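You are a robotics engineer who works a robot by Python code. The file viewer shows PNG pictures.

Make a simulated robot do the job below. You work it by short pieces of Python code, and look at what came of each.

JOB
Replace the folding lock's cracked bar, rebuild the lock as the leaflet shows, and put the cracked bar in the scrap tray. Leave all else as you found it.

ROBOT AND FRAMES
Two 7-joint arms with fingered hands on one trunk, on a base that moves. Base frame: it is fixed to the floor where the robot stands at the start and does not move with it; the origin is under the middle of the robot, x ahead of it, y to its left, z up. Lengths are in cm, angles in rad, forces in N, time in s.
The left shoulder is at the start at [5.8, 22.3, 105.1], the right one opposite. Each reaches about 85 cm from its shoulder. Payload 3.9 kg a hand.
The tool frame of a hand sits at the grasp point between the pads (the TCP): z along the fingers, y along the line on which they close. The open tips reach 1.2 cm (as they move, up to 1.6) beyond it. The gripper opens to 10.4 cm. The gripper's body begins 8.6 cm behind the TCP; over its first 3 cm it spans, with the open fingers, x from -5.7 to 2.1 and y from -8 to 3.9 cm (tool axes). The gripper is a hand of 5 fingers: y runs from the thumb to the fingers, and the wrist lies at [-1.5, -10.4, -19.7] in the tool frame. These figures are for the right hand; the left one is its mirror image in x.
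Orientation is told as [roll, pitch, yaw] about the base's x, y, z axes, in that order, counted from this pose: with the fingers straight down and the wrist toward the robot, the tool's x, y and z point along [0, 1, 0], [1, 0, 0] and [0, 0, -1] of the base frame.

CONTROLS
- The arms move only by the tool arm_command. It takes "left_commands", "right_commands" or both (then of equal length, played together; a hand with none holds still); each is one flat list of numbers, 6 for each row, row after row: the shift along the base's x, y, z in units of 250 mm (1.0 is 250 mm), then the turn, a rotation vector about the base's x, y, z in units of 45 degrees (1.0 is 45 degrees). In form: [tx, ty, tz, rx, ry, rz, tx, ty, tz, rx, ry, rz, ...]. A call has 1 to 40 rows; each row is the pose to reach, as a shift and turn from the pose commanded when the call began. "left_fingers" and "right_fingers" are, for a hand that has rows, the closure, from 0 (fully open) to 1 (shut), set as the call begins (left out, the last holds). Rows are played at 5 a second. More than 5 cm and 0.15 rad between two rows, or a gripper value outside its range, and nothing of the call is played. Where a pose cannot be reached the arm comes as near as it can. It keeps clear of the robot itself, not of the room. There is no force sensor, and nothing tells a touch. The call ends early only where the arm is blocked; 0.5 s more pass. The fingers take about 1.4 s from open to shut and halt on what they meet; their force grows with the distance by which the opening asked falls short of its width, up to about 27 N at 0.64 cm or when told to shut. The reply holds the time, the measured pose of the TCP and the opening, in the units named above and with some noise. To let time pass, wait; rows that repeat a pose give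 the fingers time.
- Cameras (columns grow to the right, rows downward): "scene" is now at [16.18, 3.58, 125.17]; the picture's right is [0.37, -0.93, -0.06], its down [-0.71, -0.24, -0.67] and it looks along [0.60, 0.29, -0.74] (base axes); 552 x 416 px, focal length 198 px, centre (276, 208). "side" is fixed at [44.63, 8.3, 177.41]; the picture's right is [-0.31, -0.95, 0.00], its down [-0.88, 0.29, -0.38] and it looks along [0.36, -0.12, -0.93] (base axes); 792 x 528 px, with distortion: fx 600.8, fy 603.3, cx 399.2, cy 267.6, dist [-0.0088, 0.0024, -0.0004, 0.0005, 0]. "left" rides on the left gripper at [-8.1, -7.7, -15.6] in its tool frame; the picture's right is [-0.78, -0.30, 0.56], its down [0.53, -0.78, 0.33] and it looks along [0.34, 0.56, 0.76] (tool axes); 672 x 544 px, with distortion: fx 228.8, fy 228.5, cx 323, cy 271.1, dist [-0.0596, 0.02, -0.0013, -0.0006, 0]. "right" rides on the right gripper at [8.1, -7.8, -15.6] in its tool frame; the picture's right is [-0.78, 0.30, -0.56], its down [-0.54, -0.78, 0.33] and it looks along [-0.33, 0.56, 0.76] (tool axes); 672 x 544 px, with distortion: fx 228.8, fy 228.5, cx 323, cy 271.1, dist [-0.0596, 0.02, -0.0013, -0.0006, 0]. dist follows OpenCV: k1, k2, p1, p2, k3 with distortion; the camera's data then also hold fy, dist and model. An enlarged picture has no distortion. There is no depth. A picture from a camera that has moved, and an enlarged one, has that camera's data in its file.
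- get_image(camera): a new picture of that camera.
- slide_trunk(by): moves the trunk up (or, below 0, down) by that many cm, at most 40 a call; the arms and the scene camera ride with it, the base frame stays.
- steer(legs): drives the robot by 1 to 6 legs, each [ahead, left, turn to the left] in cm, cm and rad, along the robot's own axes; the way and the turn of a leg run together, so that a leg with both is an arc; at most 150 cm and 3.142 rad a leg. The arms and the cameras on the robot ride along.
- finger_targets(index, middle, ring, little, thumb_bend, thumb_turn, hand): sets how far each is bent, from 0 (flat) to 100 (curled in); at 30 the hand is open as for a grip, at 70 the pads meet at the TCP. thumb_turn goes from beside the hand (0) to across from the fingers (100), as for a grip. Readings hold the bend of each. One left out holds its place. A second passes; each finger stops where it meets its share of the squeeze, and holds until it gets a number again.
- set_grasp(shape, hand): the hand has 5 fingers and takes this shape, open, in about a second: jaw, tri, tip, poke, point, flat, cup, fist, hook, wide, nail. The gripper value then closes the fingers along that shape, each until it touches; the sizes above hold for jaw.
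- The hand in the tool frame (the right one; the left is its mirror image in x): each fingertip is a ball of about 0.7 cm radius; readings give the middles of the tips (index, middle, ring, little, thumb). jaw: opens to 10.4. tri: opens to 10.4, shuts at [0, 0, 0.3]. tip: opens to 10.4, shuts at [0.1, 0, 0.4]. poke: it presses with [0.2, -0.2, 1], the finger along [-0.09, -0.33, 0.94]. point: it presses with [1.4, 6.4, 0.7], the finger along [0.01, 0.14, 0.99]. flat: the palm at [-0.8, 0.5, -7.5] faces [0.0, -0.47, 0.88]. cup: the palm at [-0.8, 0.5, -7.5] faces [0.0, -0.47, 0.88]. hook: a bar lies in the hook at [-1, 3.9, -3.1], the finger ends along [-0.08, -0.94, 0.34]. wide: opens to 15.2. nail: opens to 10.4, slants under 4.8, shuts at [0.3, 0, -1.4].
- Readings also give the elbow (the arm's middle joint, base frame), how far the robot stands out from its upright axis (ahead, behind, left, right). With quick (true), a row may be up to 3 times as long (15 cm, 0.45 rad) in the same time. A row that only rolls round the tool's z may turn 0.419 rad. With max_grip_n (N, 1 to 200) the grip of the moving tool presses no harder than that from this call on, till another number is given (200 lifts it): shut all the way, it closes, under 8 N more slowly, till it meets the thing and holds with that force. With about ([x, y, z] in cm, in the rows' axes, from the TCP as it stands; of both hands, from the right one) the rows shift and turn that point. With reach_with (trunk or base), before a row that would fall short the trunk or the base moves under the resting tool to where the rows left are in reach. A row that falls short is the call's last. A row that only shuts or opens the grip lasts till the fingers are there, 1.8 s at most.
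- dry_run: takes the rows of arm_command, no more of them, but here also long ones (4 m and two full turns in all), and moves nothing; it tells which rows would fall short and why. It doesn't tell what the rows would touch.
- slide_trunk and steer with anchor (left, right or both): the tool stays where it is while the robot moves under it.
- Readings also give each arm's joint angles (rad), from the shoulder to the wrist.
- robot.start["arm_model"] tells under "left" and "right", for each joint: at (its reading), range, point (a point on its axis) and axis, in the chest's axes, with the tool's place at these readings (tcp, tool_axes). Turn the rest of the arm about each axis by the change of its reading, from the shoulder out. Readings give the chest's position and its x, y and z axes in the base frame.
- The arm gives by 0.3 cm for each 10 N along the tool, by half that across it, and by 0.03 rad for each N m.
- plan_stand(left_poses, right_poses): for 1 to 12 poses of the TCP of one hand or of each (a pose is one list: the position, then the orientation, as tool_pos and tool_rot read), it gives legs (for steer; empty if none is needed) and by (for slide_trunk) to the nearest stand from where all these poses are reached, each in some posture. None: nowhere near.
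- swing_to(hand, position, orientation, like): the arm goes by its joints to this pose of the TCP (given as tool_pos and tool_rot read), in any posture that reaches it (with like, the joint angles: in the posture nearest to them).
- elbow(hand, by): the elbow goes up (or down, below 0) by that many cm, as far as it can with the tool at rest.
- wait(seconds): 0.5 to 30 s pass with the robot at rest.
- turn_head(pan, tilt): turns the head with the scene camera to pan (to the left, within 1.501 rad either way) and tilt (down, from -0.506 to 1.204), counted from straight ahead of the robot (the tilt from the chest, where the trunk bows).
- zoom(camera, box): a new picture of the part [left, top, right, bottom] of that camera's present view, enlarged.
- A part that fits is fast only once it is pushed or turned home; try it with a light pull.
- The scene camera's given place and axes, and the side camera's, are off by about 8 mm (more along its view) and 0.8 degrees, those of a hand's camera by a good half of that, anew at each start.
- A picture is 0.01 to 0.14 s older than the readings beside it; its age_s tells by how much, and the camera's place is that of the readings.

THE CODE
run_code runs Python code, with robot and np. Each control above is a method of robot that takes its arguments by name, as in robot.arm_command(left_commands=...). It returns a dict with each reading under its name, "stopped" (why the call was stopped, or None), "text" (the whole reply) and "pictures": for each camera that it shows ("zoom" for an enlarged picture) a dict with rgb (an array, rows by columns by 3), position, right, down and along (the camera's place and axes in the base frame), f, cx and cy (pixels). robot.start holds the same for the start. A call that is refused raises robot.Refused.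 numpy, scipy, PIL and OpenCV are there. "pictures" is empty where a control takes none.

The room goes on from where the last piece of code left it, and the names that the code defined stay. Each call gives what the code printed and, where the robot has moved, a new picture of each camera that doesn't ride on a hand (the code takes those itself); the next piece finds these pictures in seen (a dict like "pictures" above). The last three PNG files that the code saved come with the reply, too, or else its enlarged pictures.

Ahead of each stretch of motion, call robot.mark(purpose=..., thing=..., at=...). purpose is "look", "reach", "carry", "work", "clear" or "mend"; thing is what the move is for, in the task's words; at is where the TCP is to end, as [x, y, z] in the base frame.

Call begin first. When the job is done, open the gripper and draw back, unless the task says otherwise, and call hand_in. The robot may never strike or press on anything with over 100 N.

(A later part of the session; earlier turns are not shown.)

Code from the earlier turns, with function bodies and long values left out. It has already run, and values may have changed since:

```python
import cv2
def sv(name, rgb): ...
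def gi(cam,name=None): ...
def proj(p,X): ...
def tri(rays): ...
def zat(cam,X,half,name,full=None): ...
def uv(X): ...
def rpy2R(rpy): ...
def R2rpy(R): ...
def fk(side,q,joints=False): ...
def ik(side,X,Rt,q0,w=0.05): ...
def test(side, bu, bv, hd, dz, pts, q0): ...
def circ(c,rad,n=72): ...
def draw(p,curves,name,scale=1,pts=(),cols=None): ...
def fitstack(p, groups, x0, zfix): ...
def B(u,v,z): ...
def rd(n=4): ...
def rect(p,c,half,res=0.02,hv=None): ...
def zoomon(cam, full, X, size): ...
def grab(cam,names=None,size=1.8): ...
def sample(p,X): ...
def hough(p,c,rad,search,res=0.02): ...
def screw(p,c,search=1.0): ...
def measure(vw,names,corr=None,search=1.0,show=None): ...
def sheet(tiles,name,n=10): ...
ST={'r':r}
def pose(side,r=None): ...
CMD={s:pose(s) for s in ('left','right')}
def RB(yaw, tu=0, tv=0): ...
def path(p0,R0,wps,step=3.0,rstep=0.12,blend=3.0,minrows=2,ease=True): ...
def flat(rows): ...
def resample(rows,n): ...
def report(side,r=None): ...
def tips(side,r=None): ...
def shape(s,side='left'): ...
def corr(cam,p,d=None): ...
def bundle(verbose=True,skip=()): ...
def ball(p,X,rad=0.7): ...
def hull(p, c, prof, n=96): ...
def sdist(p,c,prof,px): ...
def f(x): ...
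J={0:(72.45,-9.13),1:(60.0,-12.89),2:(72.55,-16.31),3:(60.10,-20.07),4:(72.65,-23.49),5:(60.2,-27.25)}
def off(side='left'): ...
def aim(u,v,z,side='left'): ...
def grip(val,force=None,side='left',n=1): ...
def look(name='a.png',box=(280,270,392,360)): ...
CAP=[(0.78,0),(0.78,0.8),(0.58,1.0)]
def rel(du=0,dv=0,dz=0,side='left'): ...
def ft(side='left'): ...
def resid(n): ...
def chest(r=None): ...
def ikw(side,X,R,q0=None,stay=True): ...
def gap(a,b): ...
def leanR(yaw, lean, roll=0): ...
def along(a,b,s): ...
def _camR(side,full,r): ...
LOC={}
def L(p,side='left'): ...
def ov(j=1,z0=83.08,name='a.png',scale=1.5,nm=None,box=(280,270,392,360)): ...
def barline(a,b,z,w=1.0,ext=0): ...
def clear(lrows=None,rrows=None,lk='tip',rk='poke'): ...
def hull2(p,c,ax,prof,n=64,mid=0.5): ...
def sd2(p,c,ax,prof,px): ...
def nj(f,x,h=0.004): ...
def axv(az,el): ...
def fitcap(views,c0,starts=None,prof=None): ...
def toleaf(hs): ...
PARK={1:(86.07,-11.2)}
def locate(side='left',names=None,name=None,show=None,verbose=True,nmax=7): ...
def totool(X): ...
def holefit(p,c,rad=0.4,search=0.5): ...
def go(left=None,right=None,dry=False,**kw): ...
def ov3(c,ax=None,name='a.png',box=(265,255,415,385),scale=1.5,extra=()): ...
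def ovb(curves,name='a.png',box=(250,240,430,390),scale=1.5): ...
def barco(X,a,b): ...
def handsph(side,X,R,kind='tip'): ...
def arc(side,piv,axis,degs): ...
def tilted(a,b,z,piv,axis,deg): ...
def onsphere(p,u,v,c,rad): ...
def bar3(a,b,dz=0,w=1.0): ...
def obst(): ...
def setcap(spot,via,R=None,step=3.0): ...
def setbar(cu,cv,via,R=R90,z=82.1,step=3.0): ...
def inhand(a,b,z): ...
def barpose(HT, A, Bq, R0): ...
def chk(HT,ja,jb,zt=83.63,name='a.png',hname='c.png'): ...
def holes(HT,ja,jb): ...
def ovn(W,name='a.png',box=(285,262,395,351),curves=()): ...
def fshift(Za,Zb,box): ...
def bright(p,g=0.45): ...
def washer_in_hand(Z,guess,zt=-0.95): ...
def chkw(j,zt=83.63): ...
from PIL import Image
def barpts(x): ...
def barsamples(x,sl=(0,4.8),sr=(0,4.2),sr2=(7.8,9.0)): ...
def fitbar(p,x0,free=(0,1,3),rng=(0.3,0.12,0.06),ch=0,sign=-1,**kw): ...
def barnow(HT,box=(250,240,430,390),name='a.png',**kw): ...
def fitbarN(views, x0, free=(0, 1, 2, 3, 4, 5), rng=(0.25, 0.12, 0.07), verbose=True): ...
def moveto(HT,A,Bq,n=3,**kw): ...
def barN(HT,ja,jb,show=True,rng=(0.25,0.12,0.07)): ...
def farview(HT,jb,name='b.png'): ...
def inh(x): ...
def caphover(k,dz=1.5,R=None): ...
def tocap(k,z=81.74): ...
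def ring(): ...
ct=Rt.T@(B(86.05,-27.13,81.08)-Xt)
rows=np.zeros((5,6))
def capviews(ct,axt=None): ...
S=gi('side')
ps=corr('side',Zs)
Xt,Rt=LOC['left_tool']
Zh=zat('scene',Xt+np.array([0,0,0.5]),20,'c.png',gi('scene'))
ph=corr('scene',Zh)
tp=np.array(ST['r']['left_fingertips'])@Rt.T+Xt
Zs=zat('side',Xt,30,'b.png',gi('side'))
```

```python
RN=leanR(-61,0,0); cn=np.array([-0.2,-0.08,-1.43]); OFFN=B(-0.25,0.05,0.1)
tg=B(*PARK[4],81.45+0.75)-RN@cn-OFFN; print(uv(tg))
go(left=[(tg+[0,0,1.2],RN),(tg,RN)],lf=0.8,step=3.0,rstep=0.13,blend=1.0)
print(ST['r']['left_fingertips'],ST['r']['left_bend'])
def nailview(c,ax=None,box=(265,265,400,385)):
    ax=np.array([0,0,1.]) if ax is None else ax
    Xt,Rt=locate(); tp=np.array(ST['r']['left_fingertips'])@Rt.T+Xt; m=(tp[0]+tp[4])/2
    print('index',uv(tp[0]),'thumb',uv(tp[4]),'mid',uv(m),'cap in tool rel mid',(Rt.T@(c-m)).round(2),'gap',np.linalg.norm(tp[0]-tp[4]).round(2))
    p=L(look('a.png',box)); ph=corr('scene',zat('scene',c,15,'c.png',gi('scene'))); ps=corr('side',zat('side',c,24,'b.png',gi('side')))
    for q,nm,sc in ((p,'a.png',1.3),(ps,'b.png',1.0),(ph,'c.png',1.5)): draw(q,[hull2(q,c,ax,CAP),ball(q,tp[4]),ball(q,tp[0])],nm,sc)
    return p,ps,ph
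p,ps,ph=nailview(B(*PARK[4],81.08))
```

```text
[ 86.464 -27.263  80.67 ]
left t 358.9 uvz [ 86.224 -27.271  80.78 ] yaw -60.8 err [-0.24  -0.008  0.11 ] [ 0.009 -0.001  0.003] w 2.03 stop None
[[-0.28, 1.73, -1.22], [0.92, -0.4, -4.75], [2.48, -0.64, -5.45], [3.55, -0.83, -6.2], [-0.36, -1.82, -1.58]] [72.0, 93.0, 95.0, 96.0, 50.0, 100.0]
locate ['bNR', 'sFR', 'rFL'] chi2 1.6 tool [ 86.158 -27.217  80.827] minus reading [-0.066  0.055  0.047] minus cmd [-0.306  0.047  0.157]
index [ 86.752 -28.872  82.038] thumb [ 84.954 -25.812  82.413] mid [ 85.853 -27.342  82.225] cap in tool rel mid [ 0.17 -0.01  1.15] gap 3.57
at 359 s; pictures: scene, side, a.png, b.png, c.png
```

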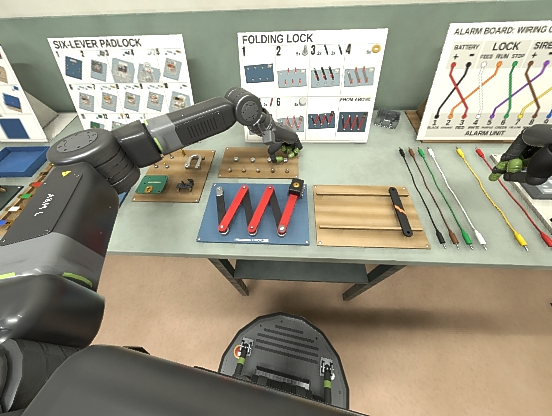

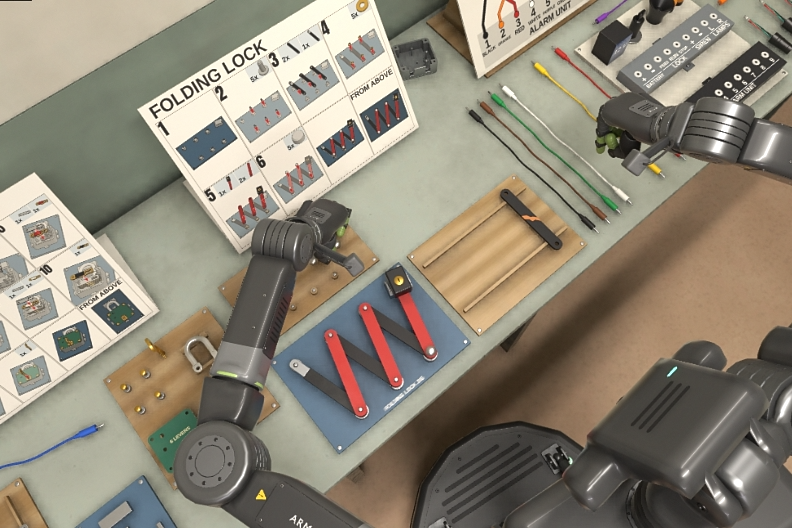

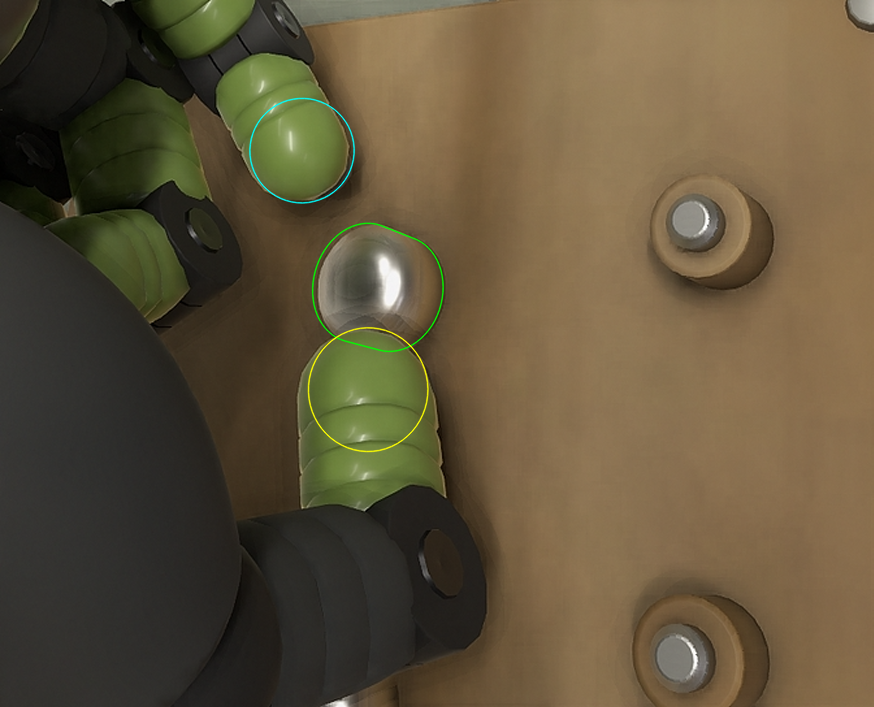

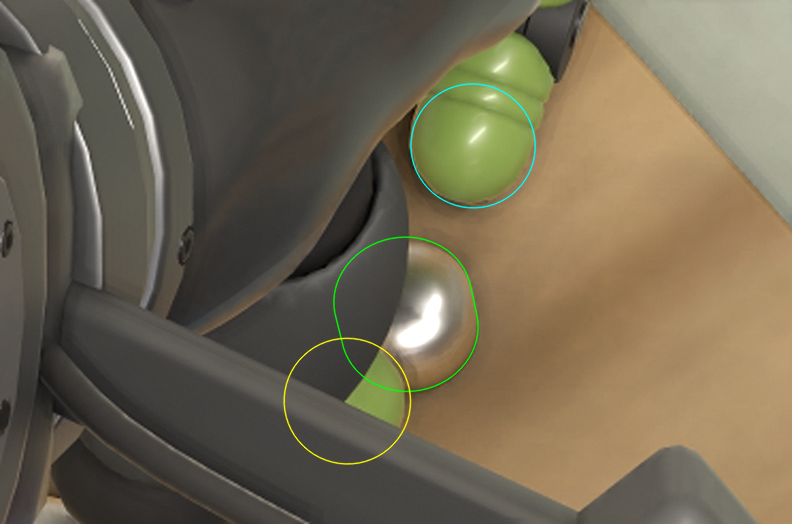

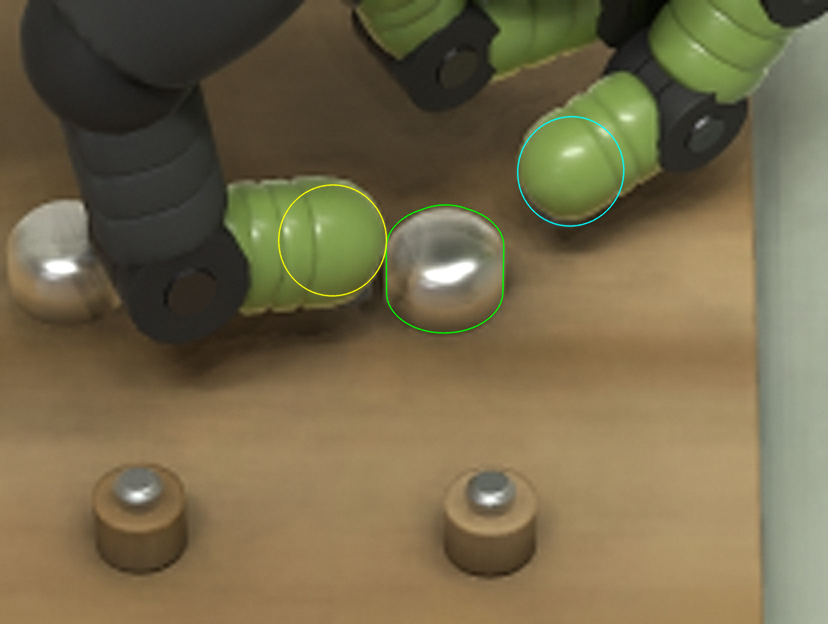

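```python
Xt,Rt=LOC['left_tool']; RN3=leanR(-61,3,0); m=np.array([-0.32,-0.05,-1.4])
tg=CMD['left'][0]+RN@m-RN3@m+Rt@np.array([0.17,0,0])+np.array([0,0,-0.78])
go(left=[(tg,RN3)],minrows=3)
locate()
go(left=[(rel(),)],minrows=1,lf=1.0,grip=5)
print(ST['r']['left_fingertips'],ST['r']['left_bend'])
p,ps,ph=nailview(B(*PARK[4],81.08))
```

```text
left t 359.8 uvz [ 86.55  -27.257  80.01 ] yaw -60.8 err [-0.097 -0.013  0.115] [ 0.003 -0.003  0.004] w 2.03 stop None
locate ['bNR', 'sFR', 'rFL'] chi2 1.7 tool [ 86.459 -27.208  80.007] minus reading [-0.091  0.049 -0.003] minus cmd [-0.189  0.036  0.111]
left t 360.9 uvz [ 86.527 -27.291  80.02 ] yaw -61.0 err [-0.121 -0.047  0.125] [ 0.003 -0.001  0.   ] w 1.12 stop None
[[-0.35, 1.24, -1.35], [0.89, -0.38, -5.05], [2.48, -0.73, -5.9], [3.58, -0.82, -6.48], [-0.32, -1.39, -1.5]] [74.0, 96.0, 98.0, 99.0, 50.0, 100.0]
locate ['bNR', 'sFR', 'rFL'] chi2 2.0 tool [ 86.442 -27.223  80.011] minus reading [-0.085  0.068 -0.009] minus cmd [-0.206  0.021  0.116]
index [ 86.701 -28.416  81.423] thumb [ 85.444 -26.101  81.436] mid [ 86.073 -27.259  81.429] cap in tool rel mid [-0.06 -0.07  0.35] gap 2.63
at 361 s; pictures: scene, side, a.png, b.png, c.png
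```

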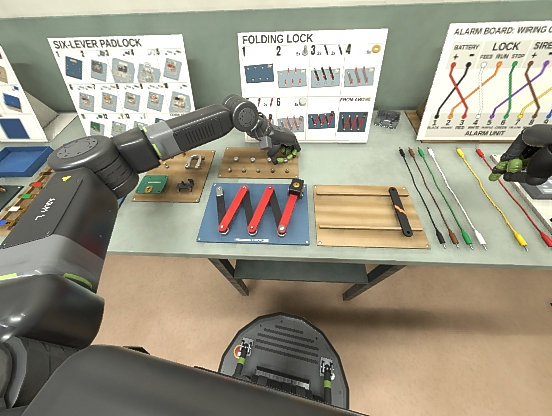

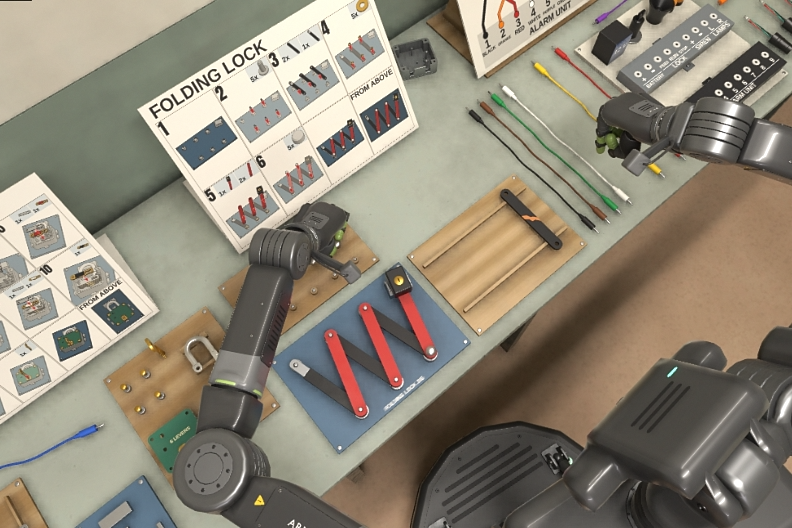

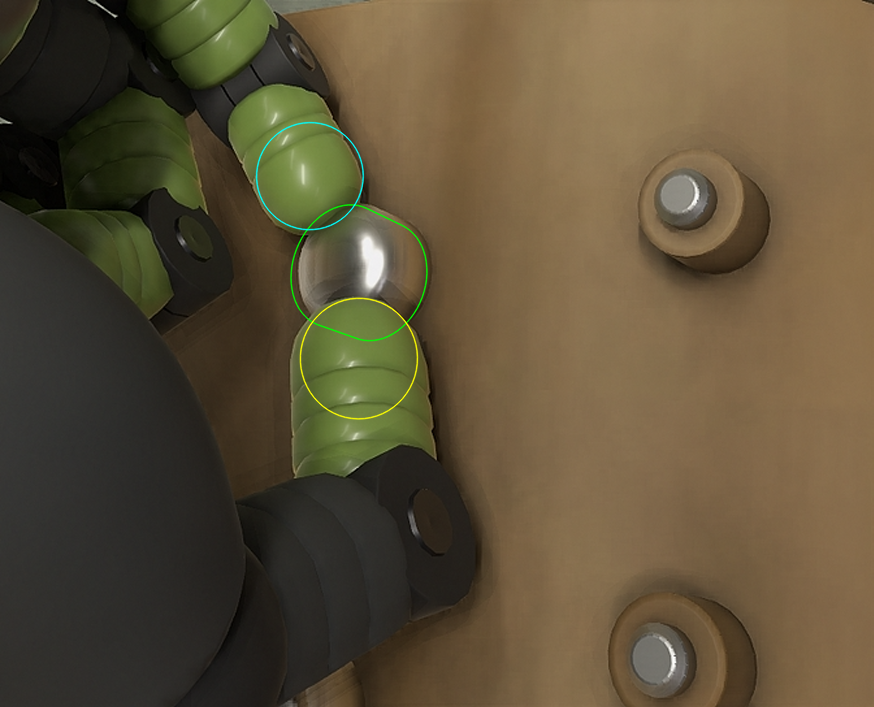

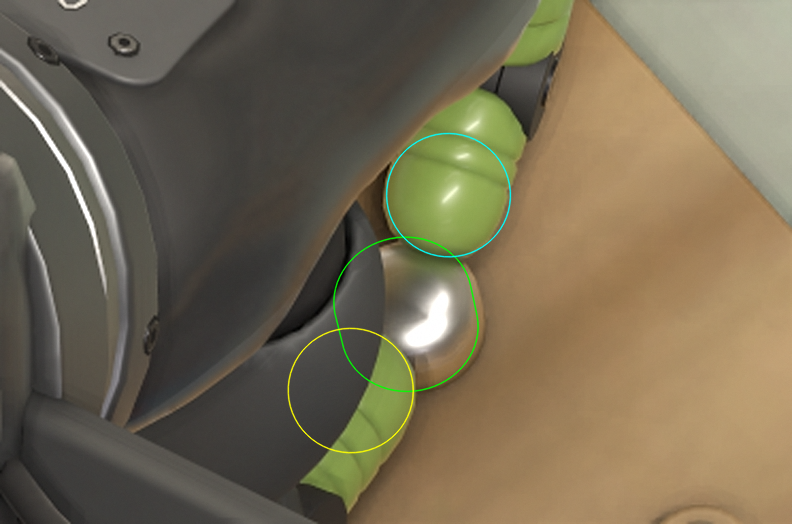

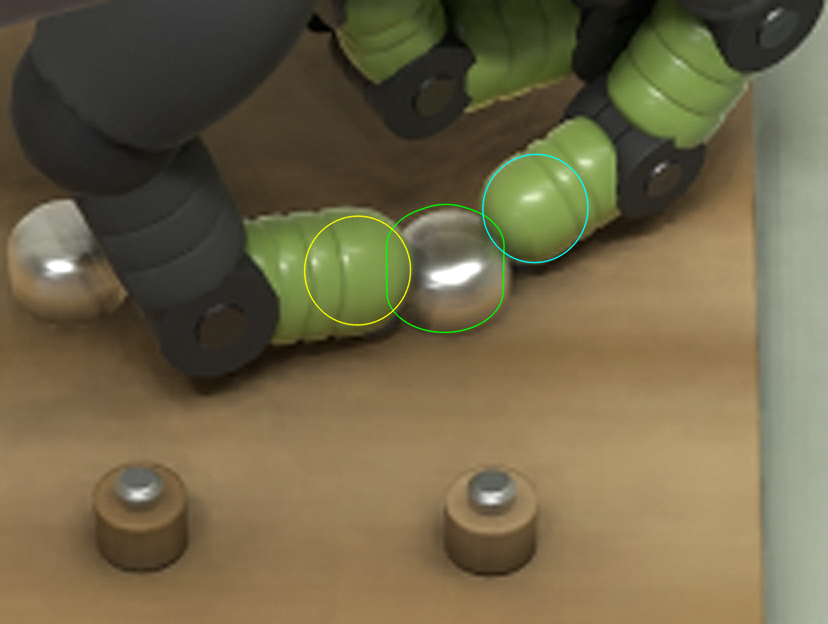

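```python
robot.mark(purpose='carry',thing='cap 4 onto its pin',at=[float(v) for v in B(*J[4],82.7)])
Xt,Rt=LOC['left_tool']; ct=Rt.T@(B(86.0,-27.3,81.08)-Xt); print(ct)
go(left=[(rel(0,0,1.6),)],minrows=2)
print(ST['r']['left_fingertips'],ST['r']['left_bend'])
Xt,Rt=locate(); p,ps,ph=nailview(Xt+Rt@ct)
```

```text
[-0.42  -0.092 -1.076]
left t 361.7 uvz [ 86.47  -27.216  81.53 ] yaw -61.0 err [-0.178  0.029  0.035] [ 0.003 -0.001  0.   ] w 1.05 stop None
[[-0.35, 1.24, -1.35], [0.94, -0.36, -5.66], [2.55, -0.6, -6.37], [3.64, -0.59, -6.92], [-0.32, -1.39, -1.5]] [74.0, 100.0, 100.0, 100.0, 50.0, 100.0]
locate ['bNR', 'sFR', 'rFL'] chi2 2.0 tool [ 86.348 -27.197  81.472] minus reading [-0.122  0.018 -0.058] minus cmd [-0.299  0.047 -0.023]
locate ['bNR', 'sFR', 'rFL'] chi2 2.0 tool [ 86.348 -27.198  81.472] minus reading [-0.122  0.018 -0.058] minus cmd [-0.3    0.047 -0.023]
index [ 86.609 -28.392  82.882] thumb [ 85.35  -26.078  82.899] mid [ 85.98  -27.235  82.89 ] cap in tool rel mid [-0.08 -0.02  0.35] gap 2.63
at 362 s; pictures: scene, side, a.png, b.png, c.png
```

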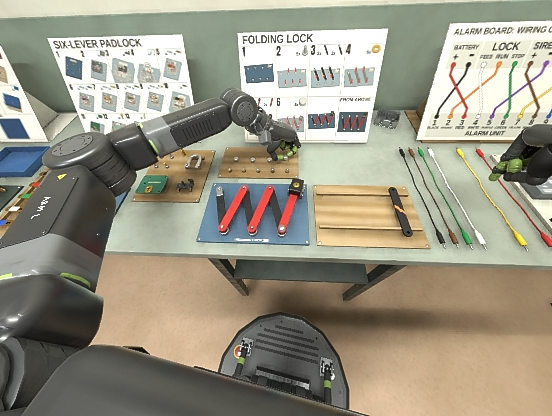

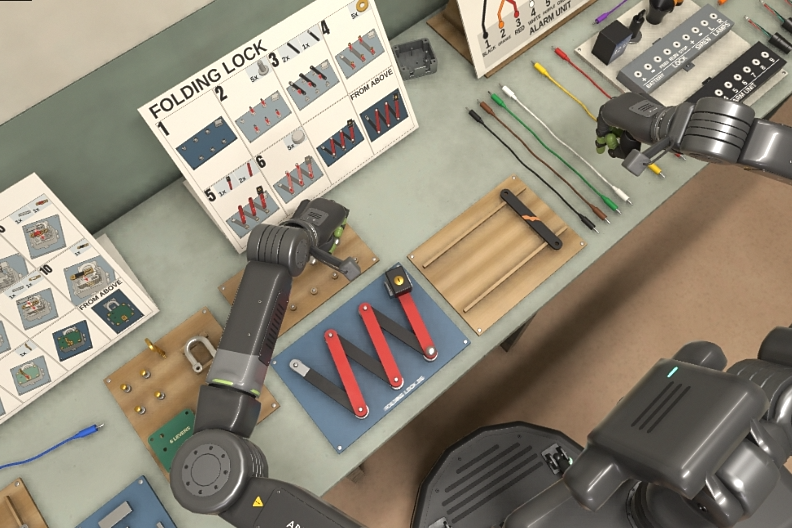

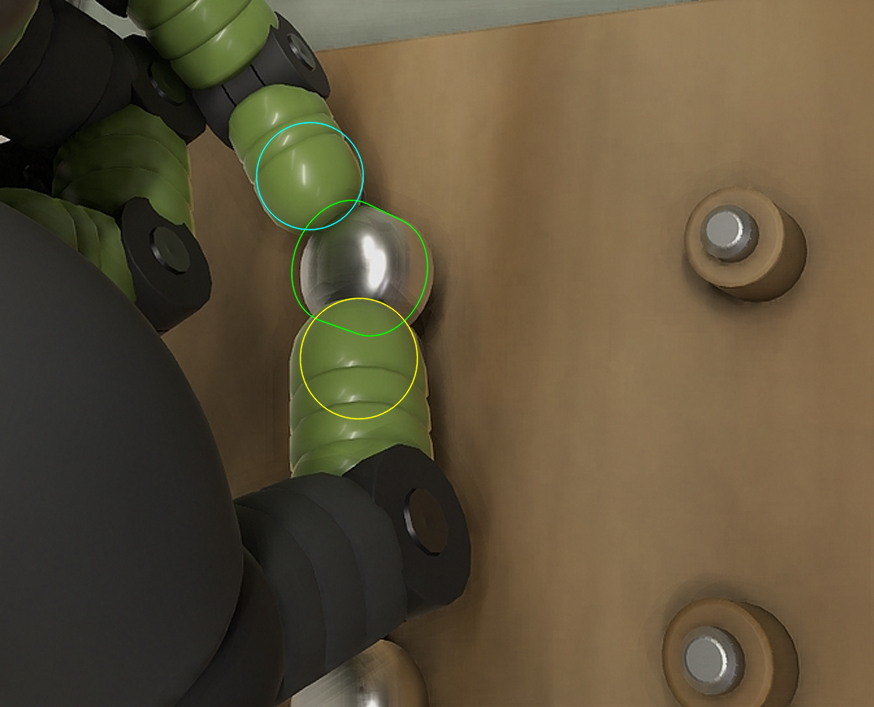

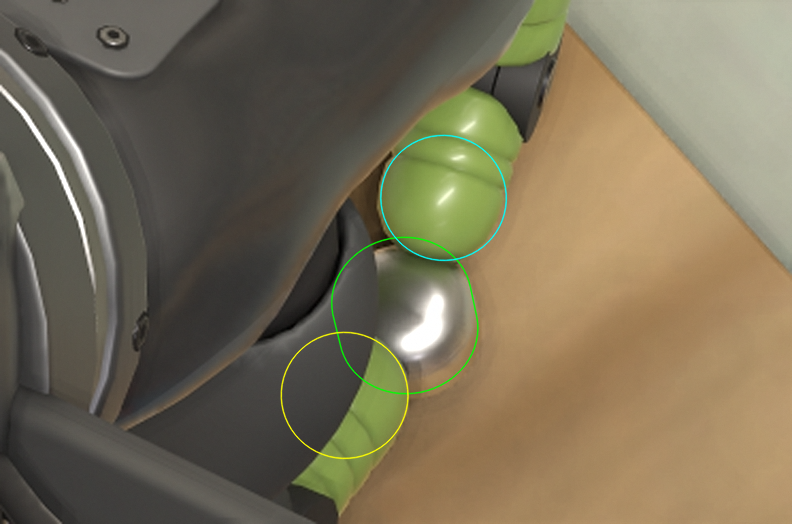

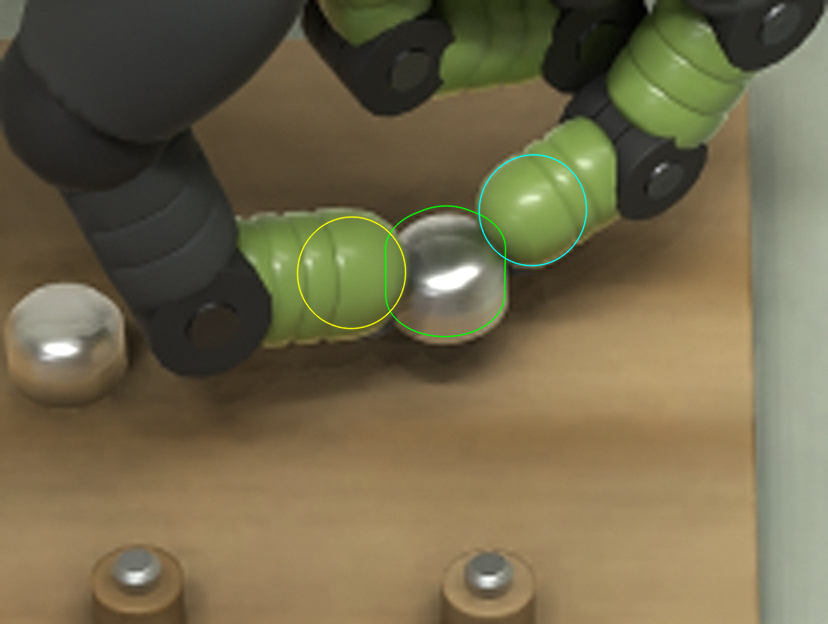

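```python
ct=np.array([-0.42,-0.10,-0.93]); RN3=leanR(-61,3,0)
def capto(j,z,R,ct,off=B(-0.22,0.05,0.1)): return B(*J[j],z)-R@ct-off
RJ=leanR(-66,3,0); tg=capto(4,84.5,RJ,ct); print(uv(tg))
wps=[(rel(-3,0.9,3.2),),(tg+B(1.5,-0.4,1.6),RJ),(tg,RJ)]
rows=path(*CMD['left'],wps,step=2.6,blend=3.0); print(np.array([uv(CMD['left'][0]+r[:3]) for r in rows]).round(2))
go(left=rows,dry=True)
go(left=rows)
Xt,Rt=locate(); p,ps,ph=nailview(Xt+Rt@ct); print(uv(Xt+Rt@ct)); print(ST['r']['left_fingertips'])
```

```text
[ 73.314 -23.505  83.477]
[[ 86.13 -27.09  82.04]
 [ 84.89 -26.72  83.34]
 [ 82.73 -26.1   84.52]
 [ 80.29 -25.42  84.84]
 [ 77.83 -24.74  84.95]
 [ 75.37 -24.06  84.85]
 [ 73.83 -23.64  84.03]
 [ 73.31 -23.5   83.48]]
8 rows: every row is in reach
left t 363.8 uvz [ 72.962 -23.562  83.57 ] yaw -66.2 err [-0.352 -0.057  0.093] [ 0.001  0.001 -0.004] w 1.05 stop None
locate ['sNR', 'rNL', 'bFL'] chi2 1.2 tool [ 73.029 -23.467  83.478] minus reading [ 0.067  0.095 -0.092] minus cmd [-0.285  0.037  0.001]
dropped sFR
locate ['sNR', 'rNL', 'bFL'] chi2 1.2 tool [ 73.029 -23.468  83.477] minus reading [ 0.067  0.094 -0.093] minus cmd [-0.285  0.036  0.001]
index [ 73.179 -24.68   84.889] thumb [ 72.141 -22.259  84.903] mid [ 72.66  -23.469  84.896] cap in tool rel mid [-0.08 -0.03  0.49] gap 2.63
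[ 72.583 -23.503  84.4  ]
[[-0.35, 1.24, -1.35], [0.94, -0.36, -5.66], [2.55, -0.6, -6.37], [3.64, -0.59, -6.92], [-0.32, -1.39, -1.5]]
at 364 s; pictures: scene, side, a.png, b.png, c.png
```

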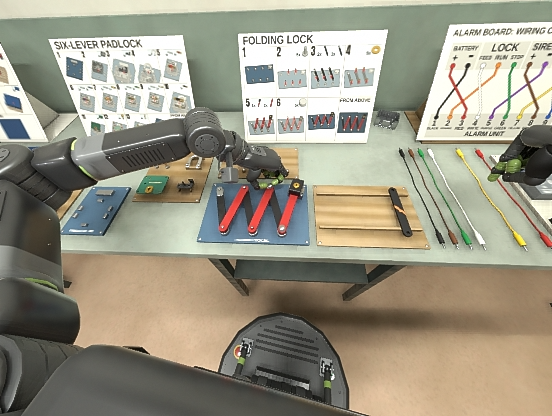

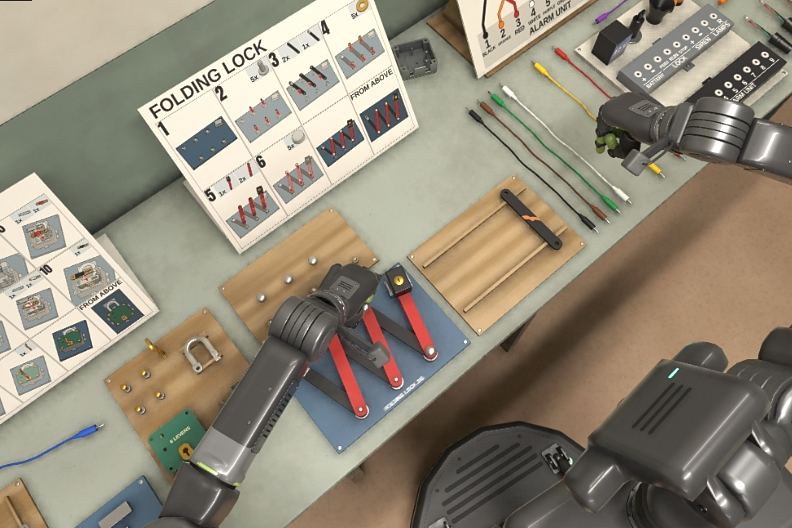

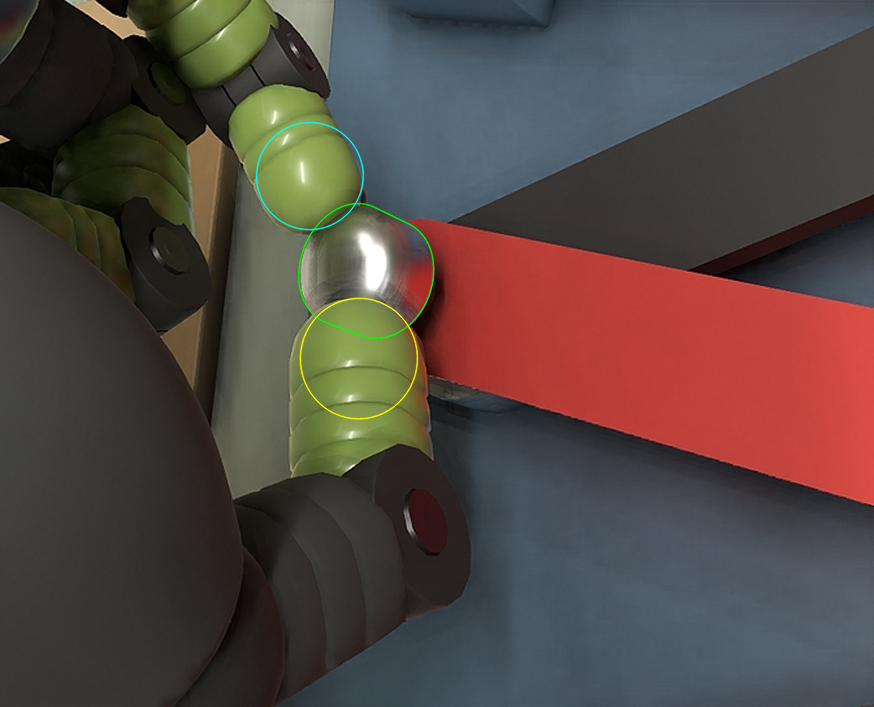

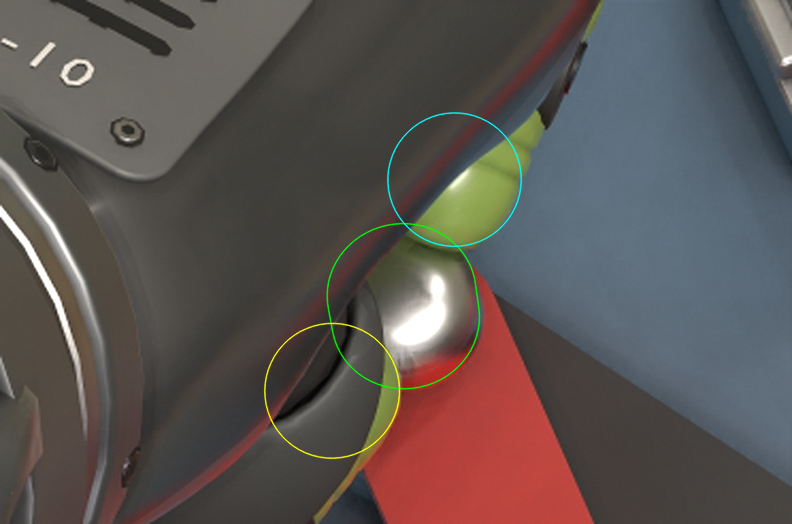

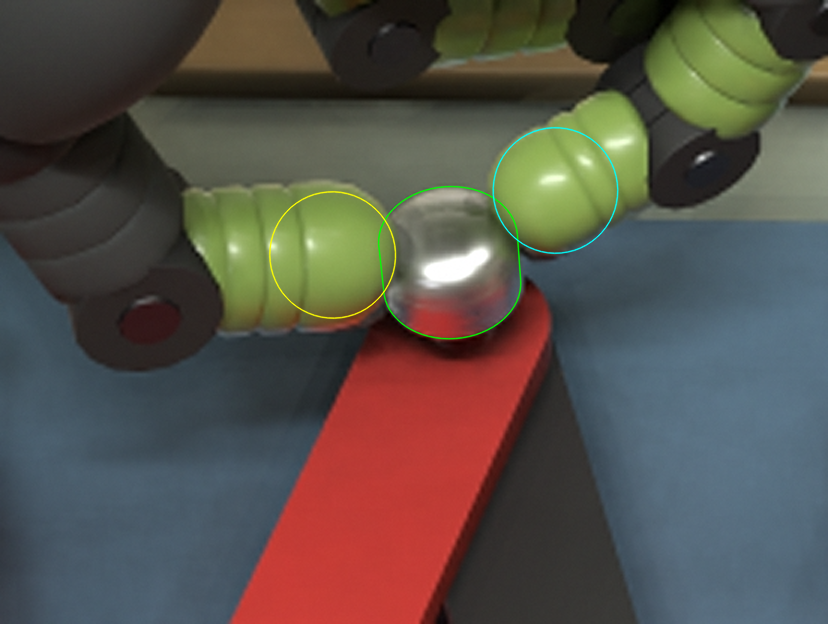

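```python
go(left=[(rel(0.03,0.0,-0.8),)],minrows=4)
Xt,Rt=locate(); p,ps,ph=nailview(Xt+Rt@ct); print(uv(Xt+Rt@ct)); print(ST['r']['left_fingertips'])
```

```text
left t 364.9 uvz [ 73.052 -23.607  82.87 ] yaw -66.2 err [-0.292 -0.103  0.193] [ 0.001  0.001 -0.004] w 1.04 stop None
locate ['sNR', 'rNL', 'bFL', 'rFR'] chi2 3.4 tool [ 73.105 -23.482  82.749] minus reading [ 0.053  0.126 -0.121] minus cmd [-0.239  0.023  0.073]
locate ['sNR', 'rNL', 'bFL', 'rFR'] chi2 3.4 tool [ 73.105 -23.482  82.749] minus reading [ 0.053  0.126 -0.121] minus cmd [-0.239  0.023  0.073]
index [ 73.256 -24.696  84.159] thumb [ 72.219 -22.274  84.178] mid [ 72.737 -23.485  84.168] cap in tool rel mid [-0.09 -0.03  0.5 ] gap 2.63
[ 72.66  -23.518  83.672]
[[-0.35, 1.24, -1.35], [0.94, -0.36, -5.66], [2.55, -0.6, -6.37], [3.64, -0.59, -6.92], [-0.32, -1.39, -1.5]]
at 365 s; pictures: scene, side, a.png, b.png, c.png
```

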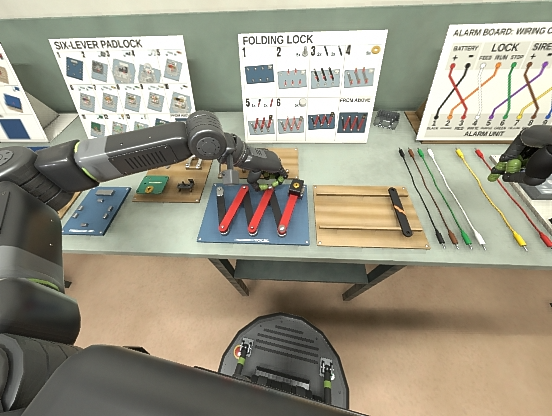

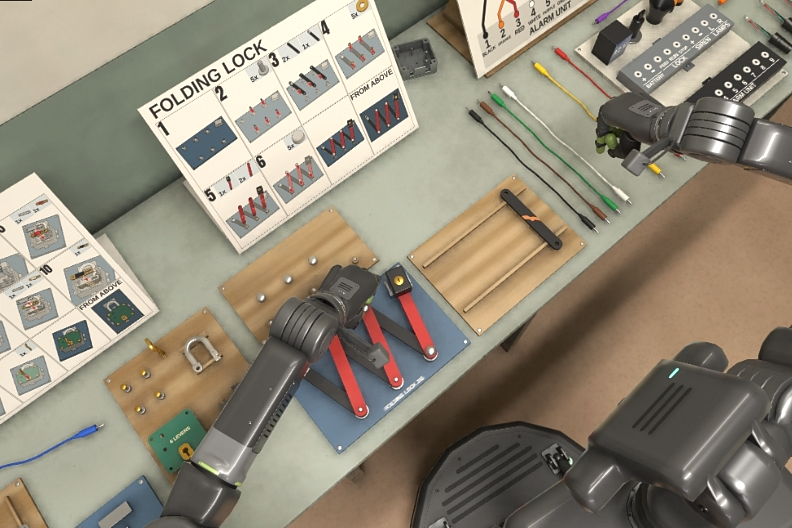

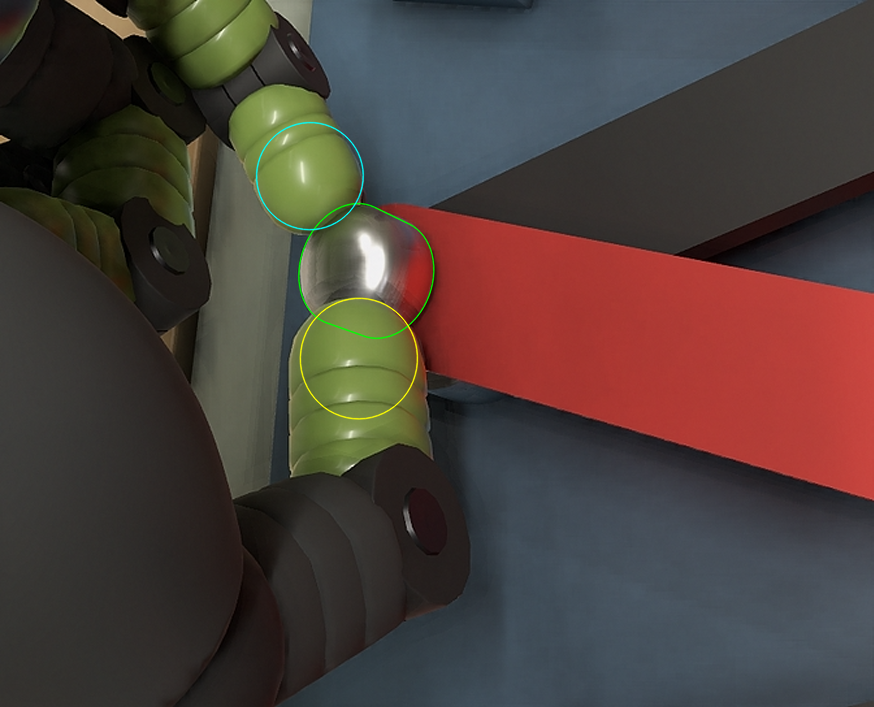

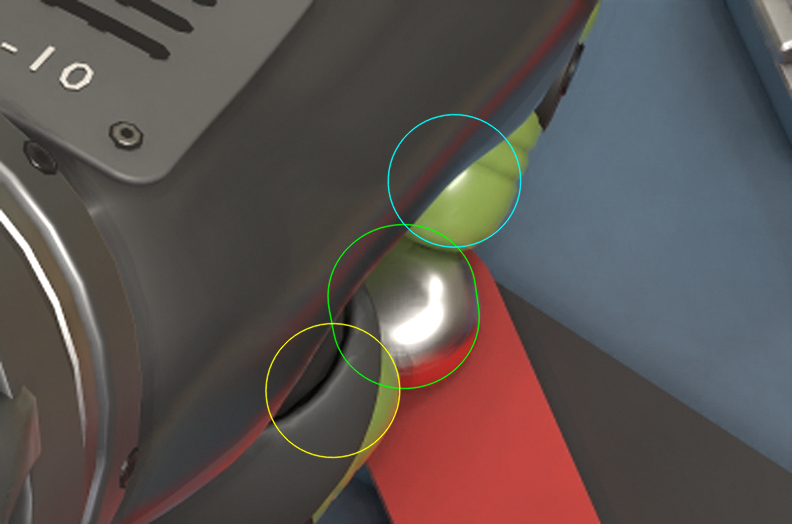

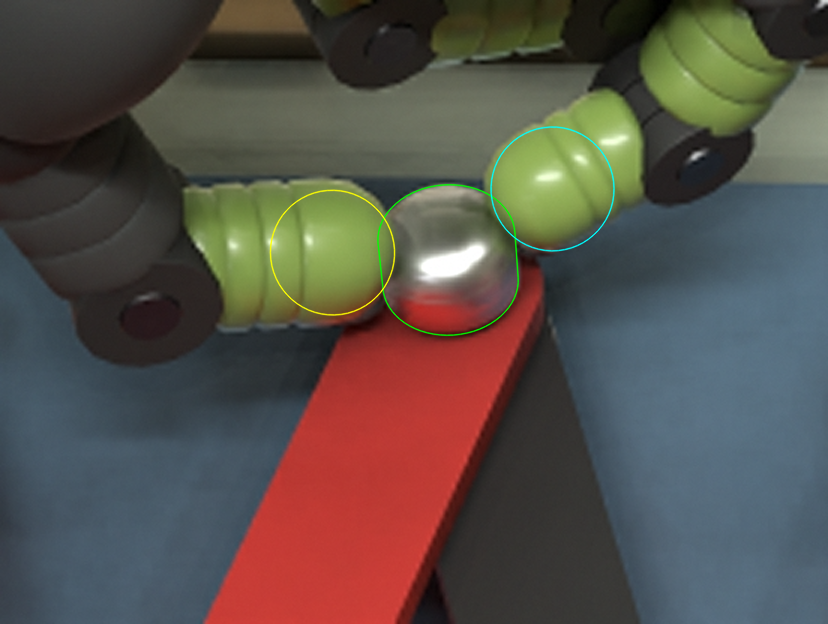

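```python
robot.mark(purpose='work',thing='press cap 4 home',at=[float(v) for v in rel(0,0,-0.3)])
go(left=[(rel(0,0,-0.5),)],minrows=3)
Xt,Rt=locate(); p,ps,ph=nailview(B(*J[4],83.58)); print(uv(Xt+Rt@ct)); print(ST['r']['left_fingertips'])
sv('d.png',cv2.resize(ph['rgb'],None,fx=1.5,fy=1.5,interpolation=cv2.INTER_CUBIC))
```

```text
left t 365.8 uvz [ 73.15  -23.688  82.61 ] yaw -66.3 err [-0.194 -0.183  0.433] [ 0.    -0.004 -0.005] w 1.11 stop None
locate ['sNR', 'rNL', 'bFL'] chi2 0.7 tool [ 73.098 -23.46   82.501] minus reading [-0.052  0.228 -0.109] minus cmd [-0.246  0.045  0.324]
locate ['sNR', 'rNL', 'bFL'] chi2 0.7 tool [ 73.098 -23.46   82.501] minus reading [-0.052  0.228 -0.109] minus cmd [-0.246  0.045  0.325]
index [ 73.246 -24.671  83.914] thumb [ 72.208 -22.249  83.925] mid [ 72.727 -23.46   83.919] cap in tool rel mid [-0.08 -0.02  0.34] gap 2.63
[ 72.651 -23.495  83.423]
[[-0.35, 1.24, -1.35], [0.94, -0.36, -5.66], [2.55, -0.6, -6.37], [3.64, -0.59, -6.92], [-0.32, -1.39, -1.5]]
at 366 s; pictures: scene, side, b.png, c.png, d.png
```

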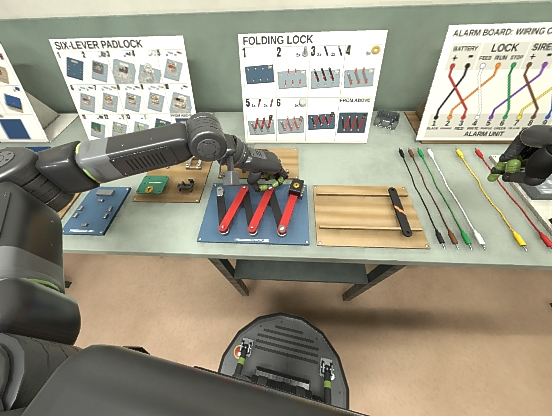

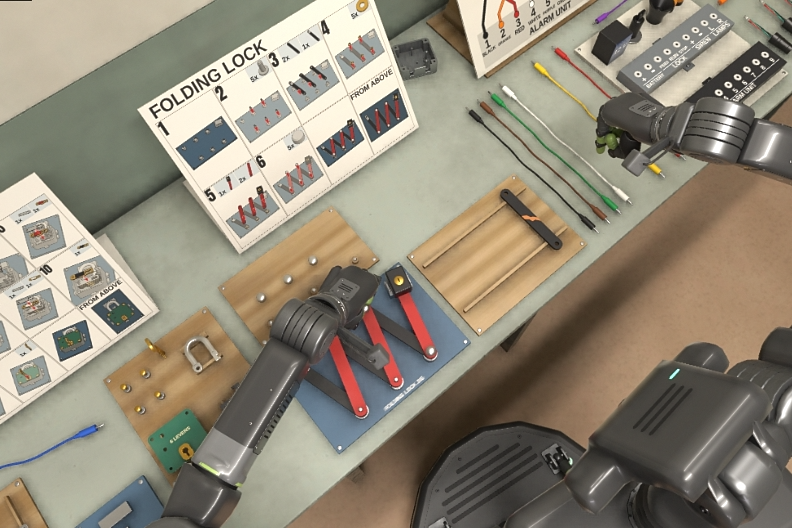

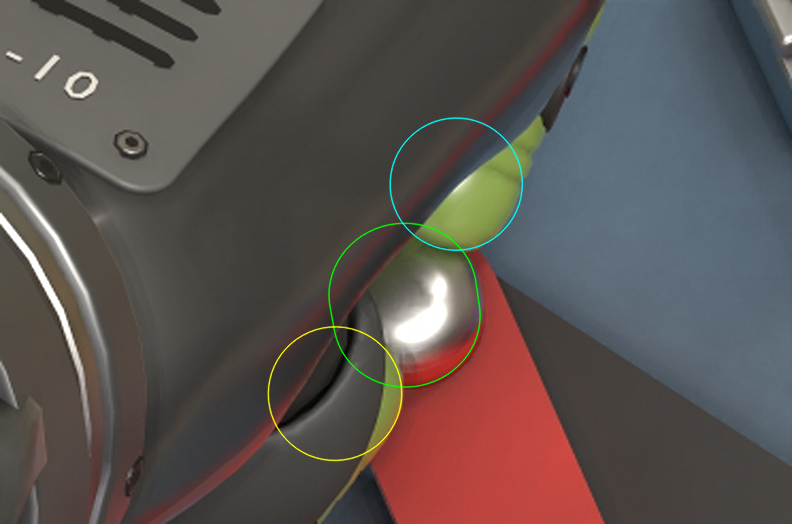

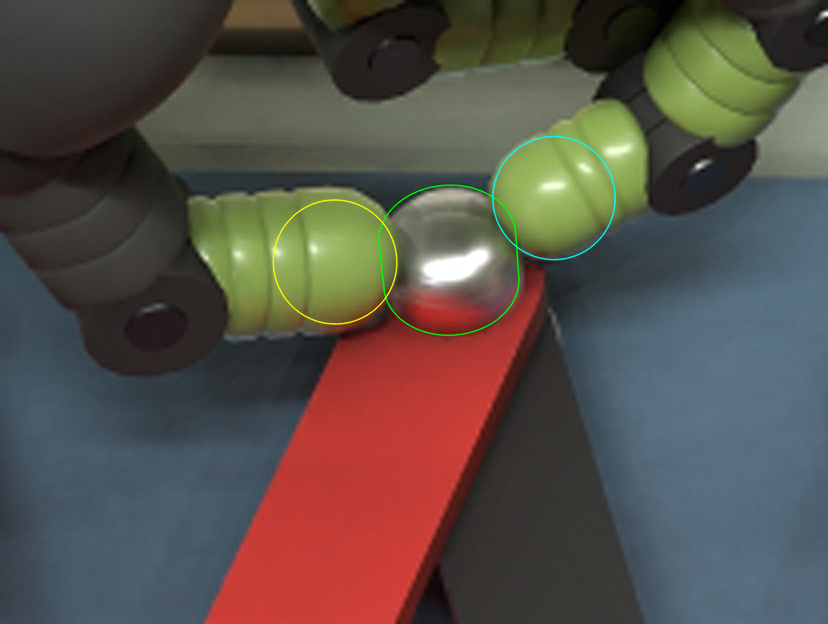

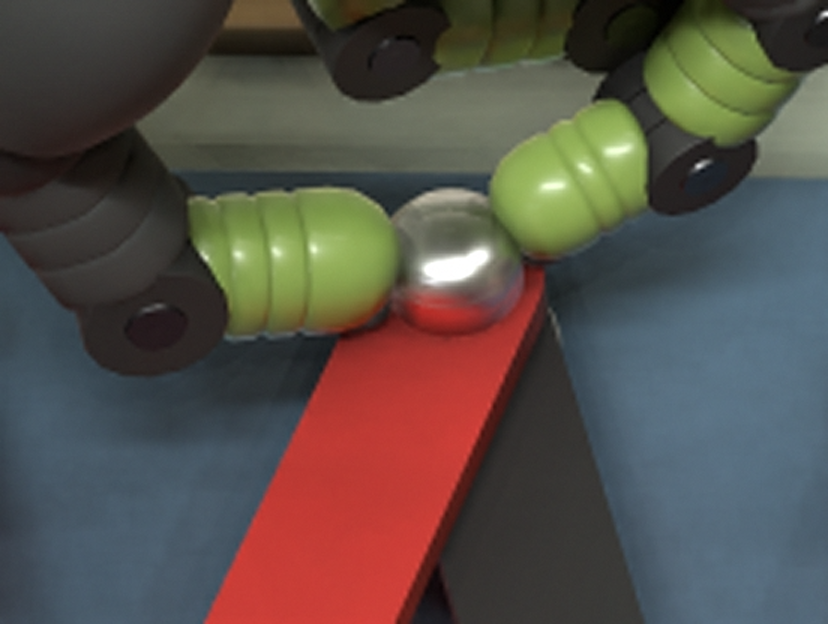

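```python
def jview(j,name=None,half=15):
    return corr('scene',zat('scene',B(*J[j],83.0),half,name or 'e.png',gi('scene')))
def pair(p0,p1,j,name='c.png',sc=1.5):
    out=[]
    for q in (p0,p1):
        a_=np.array(J[j]); o=J[j+1] if j in(1,3) else J[j-1]
        draw(q,[hull2(q,B(*J[j],83.58),[0,0,1],CAP),barline(J[j],o,83.08) if j<5 else circ(B(*J[j],83.08),1.0)],'e.png',sc); im=np.array(Image.open('e.png')); w=im.shape[1]; out.append(im[:,int(w*0.18):int(w*0.82)])
    sv(name,np.hstack(out))
p0=jview(4)
robot.mark(purpose='work',thing='light pull on cap 4',at=[float(v) for v in rel(0,0,0.62)])
go(left=[(rel(0,0,0.62),)],minrows=3)
locate(); p1=jview(4); pair(p0,p1,4)
sv('d.png',np.hstack([cv2.resize(q['rgb'][:,100:452],None,fx=1.5,fy=1.5,interpolation=cv2.INTER_CUBIC) for q in (p0,p1)]))
Z=look('a.png',(265,265,400,385))
```

```text
left t 366.8 uvz [ 73.17  -23.524  82.9  ] yaw -66.2 err [-0.174 -0.019  0.103] [ 0.002 -0.    -0.003] w 1.0 stop None
dropped rFL
locate ['sNR', 'rNL', 'bFL'] chi2 2.5 tool [ 73.135 -23.389  82.826] minus reading [-0.034  0.135 -0.074] minus cmd [-0.209  0.115  0.029]
at 367 s; pictures: scene, side, c.png, d.png, a.png
```

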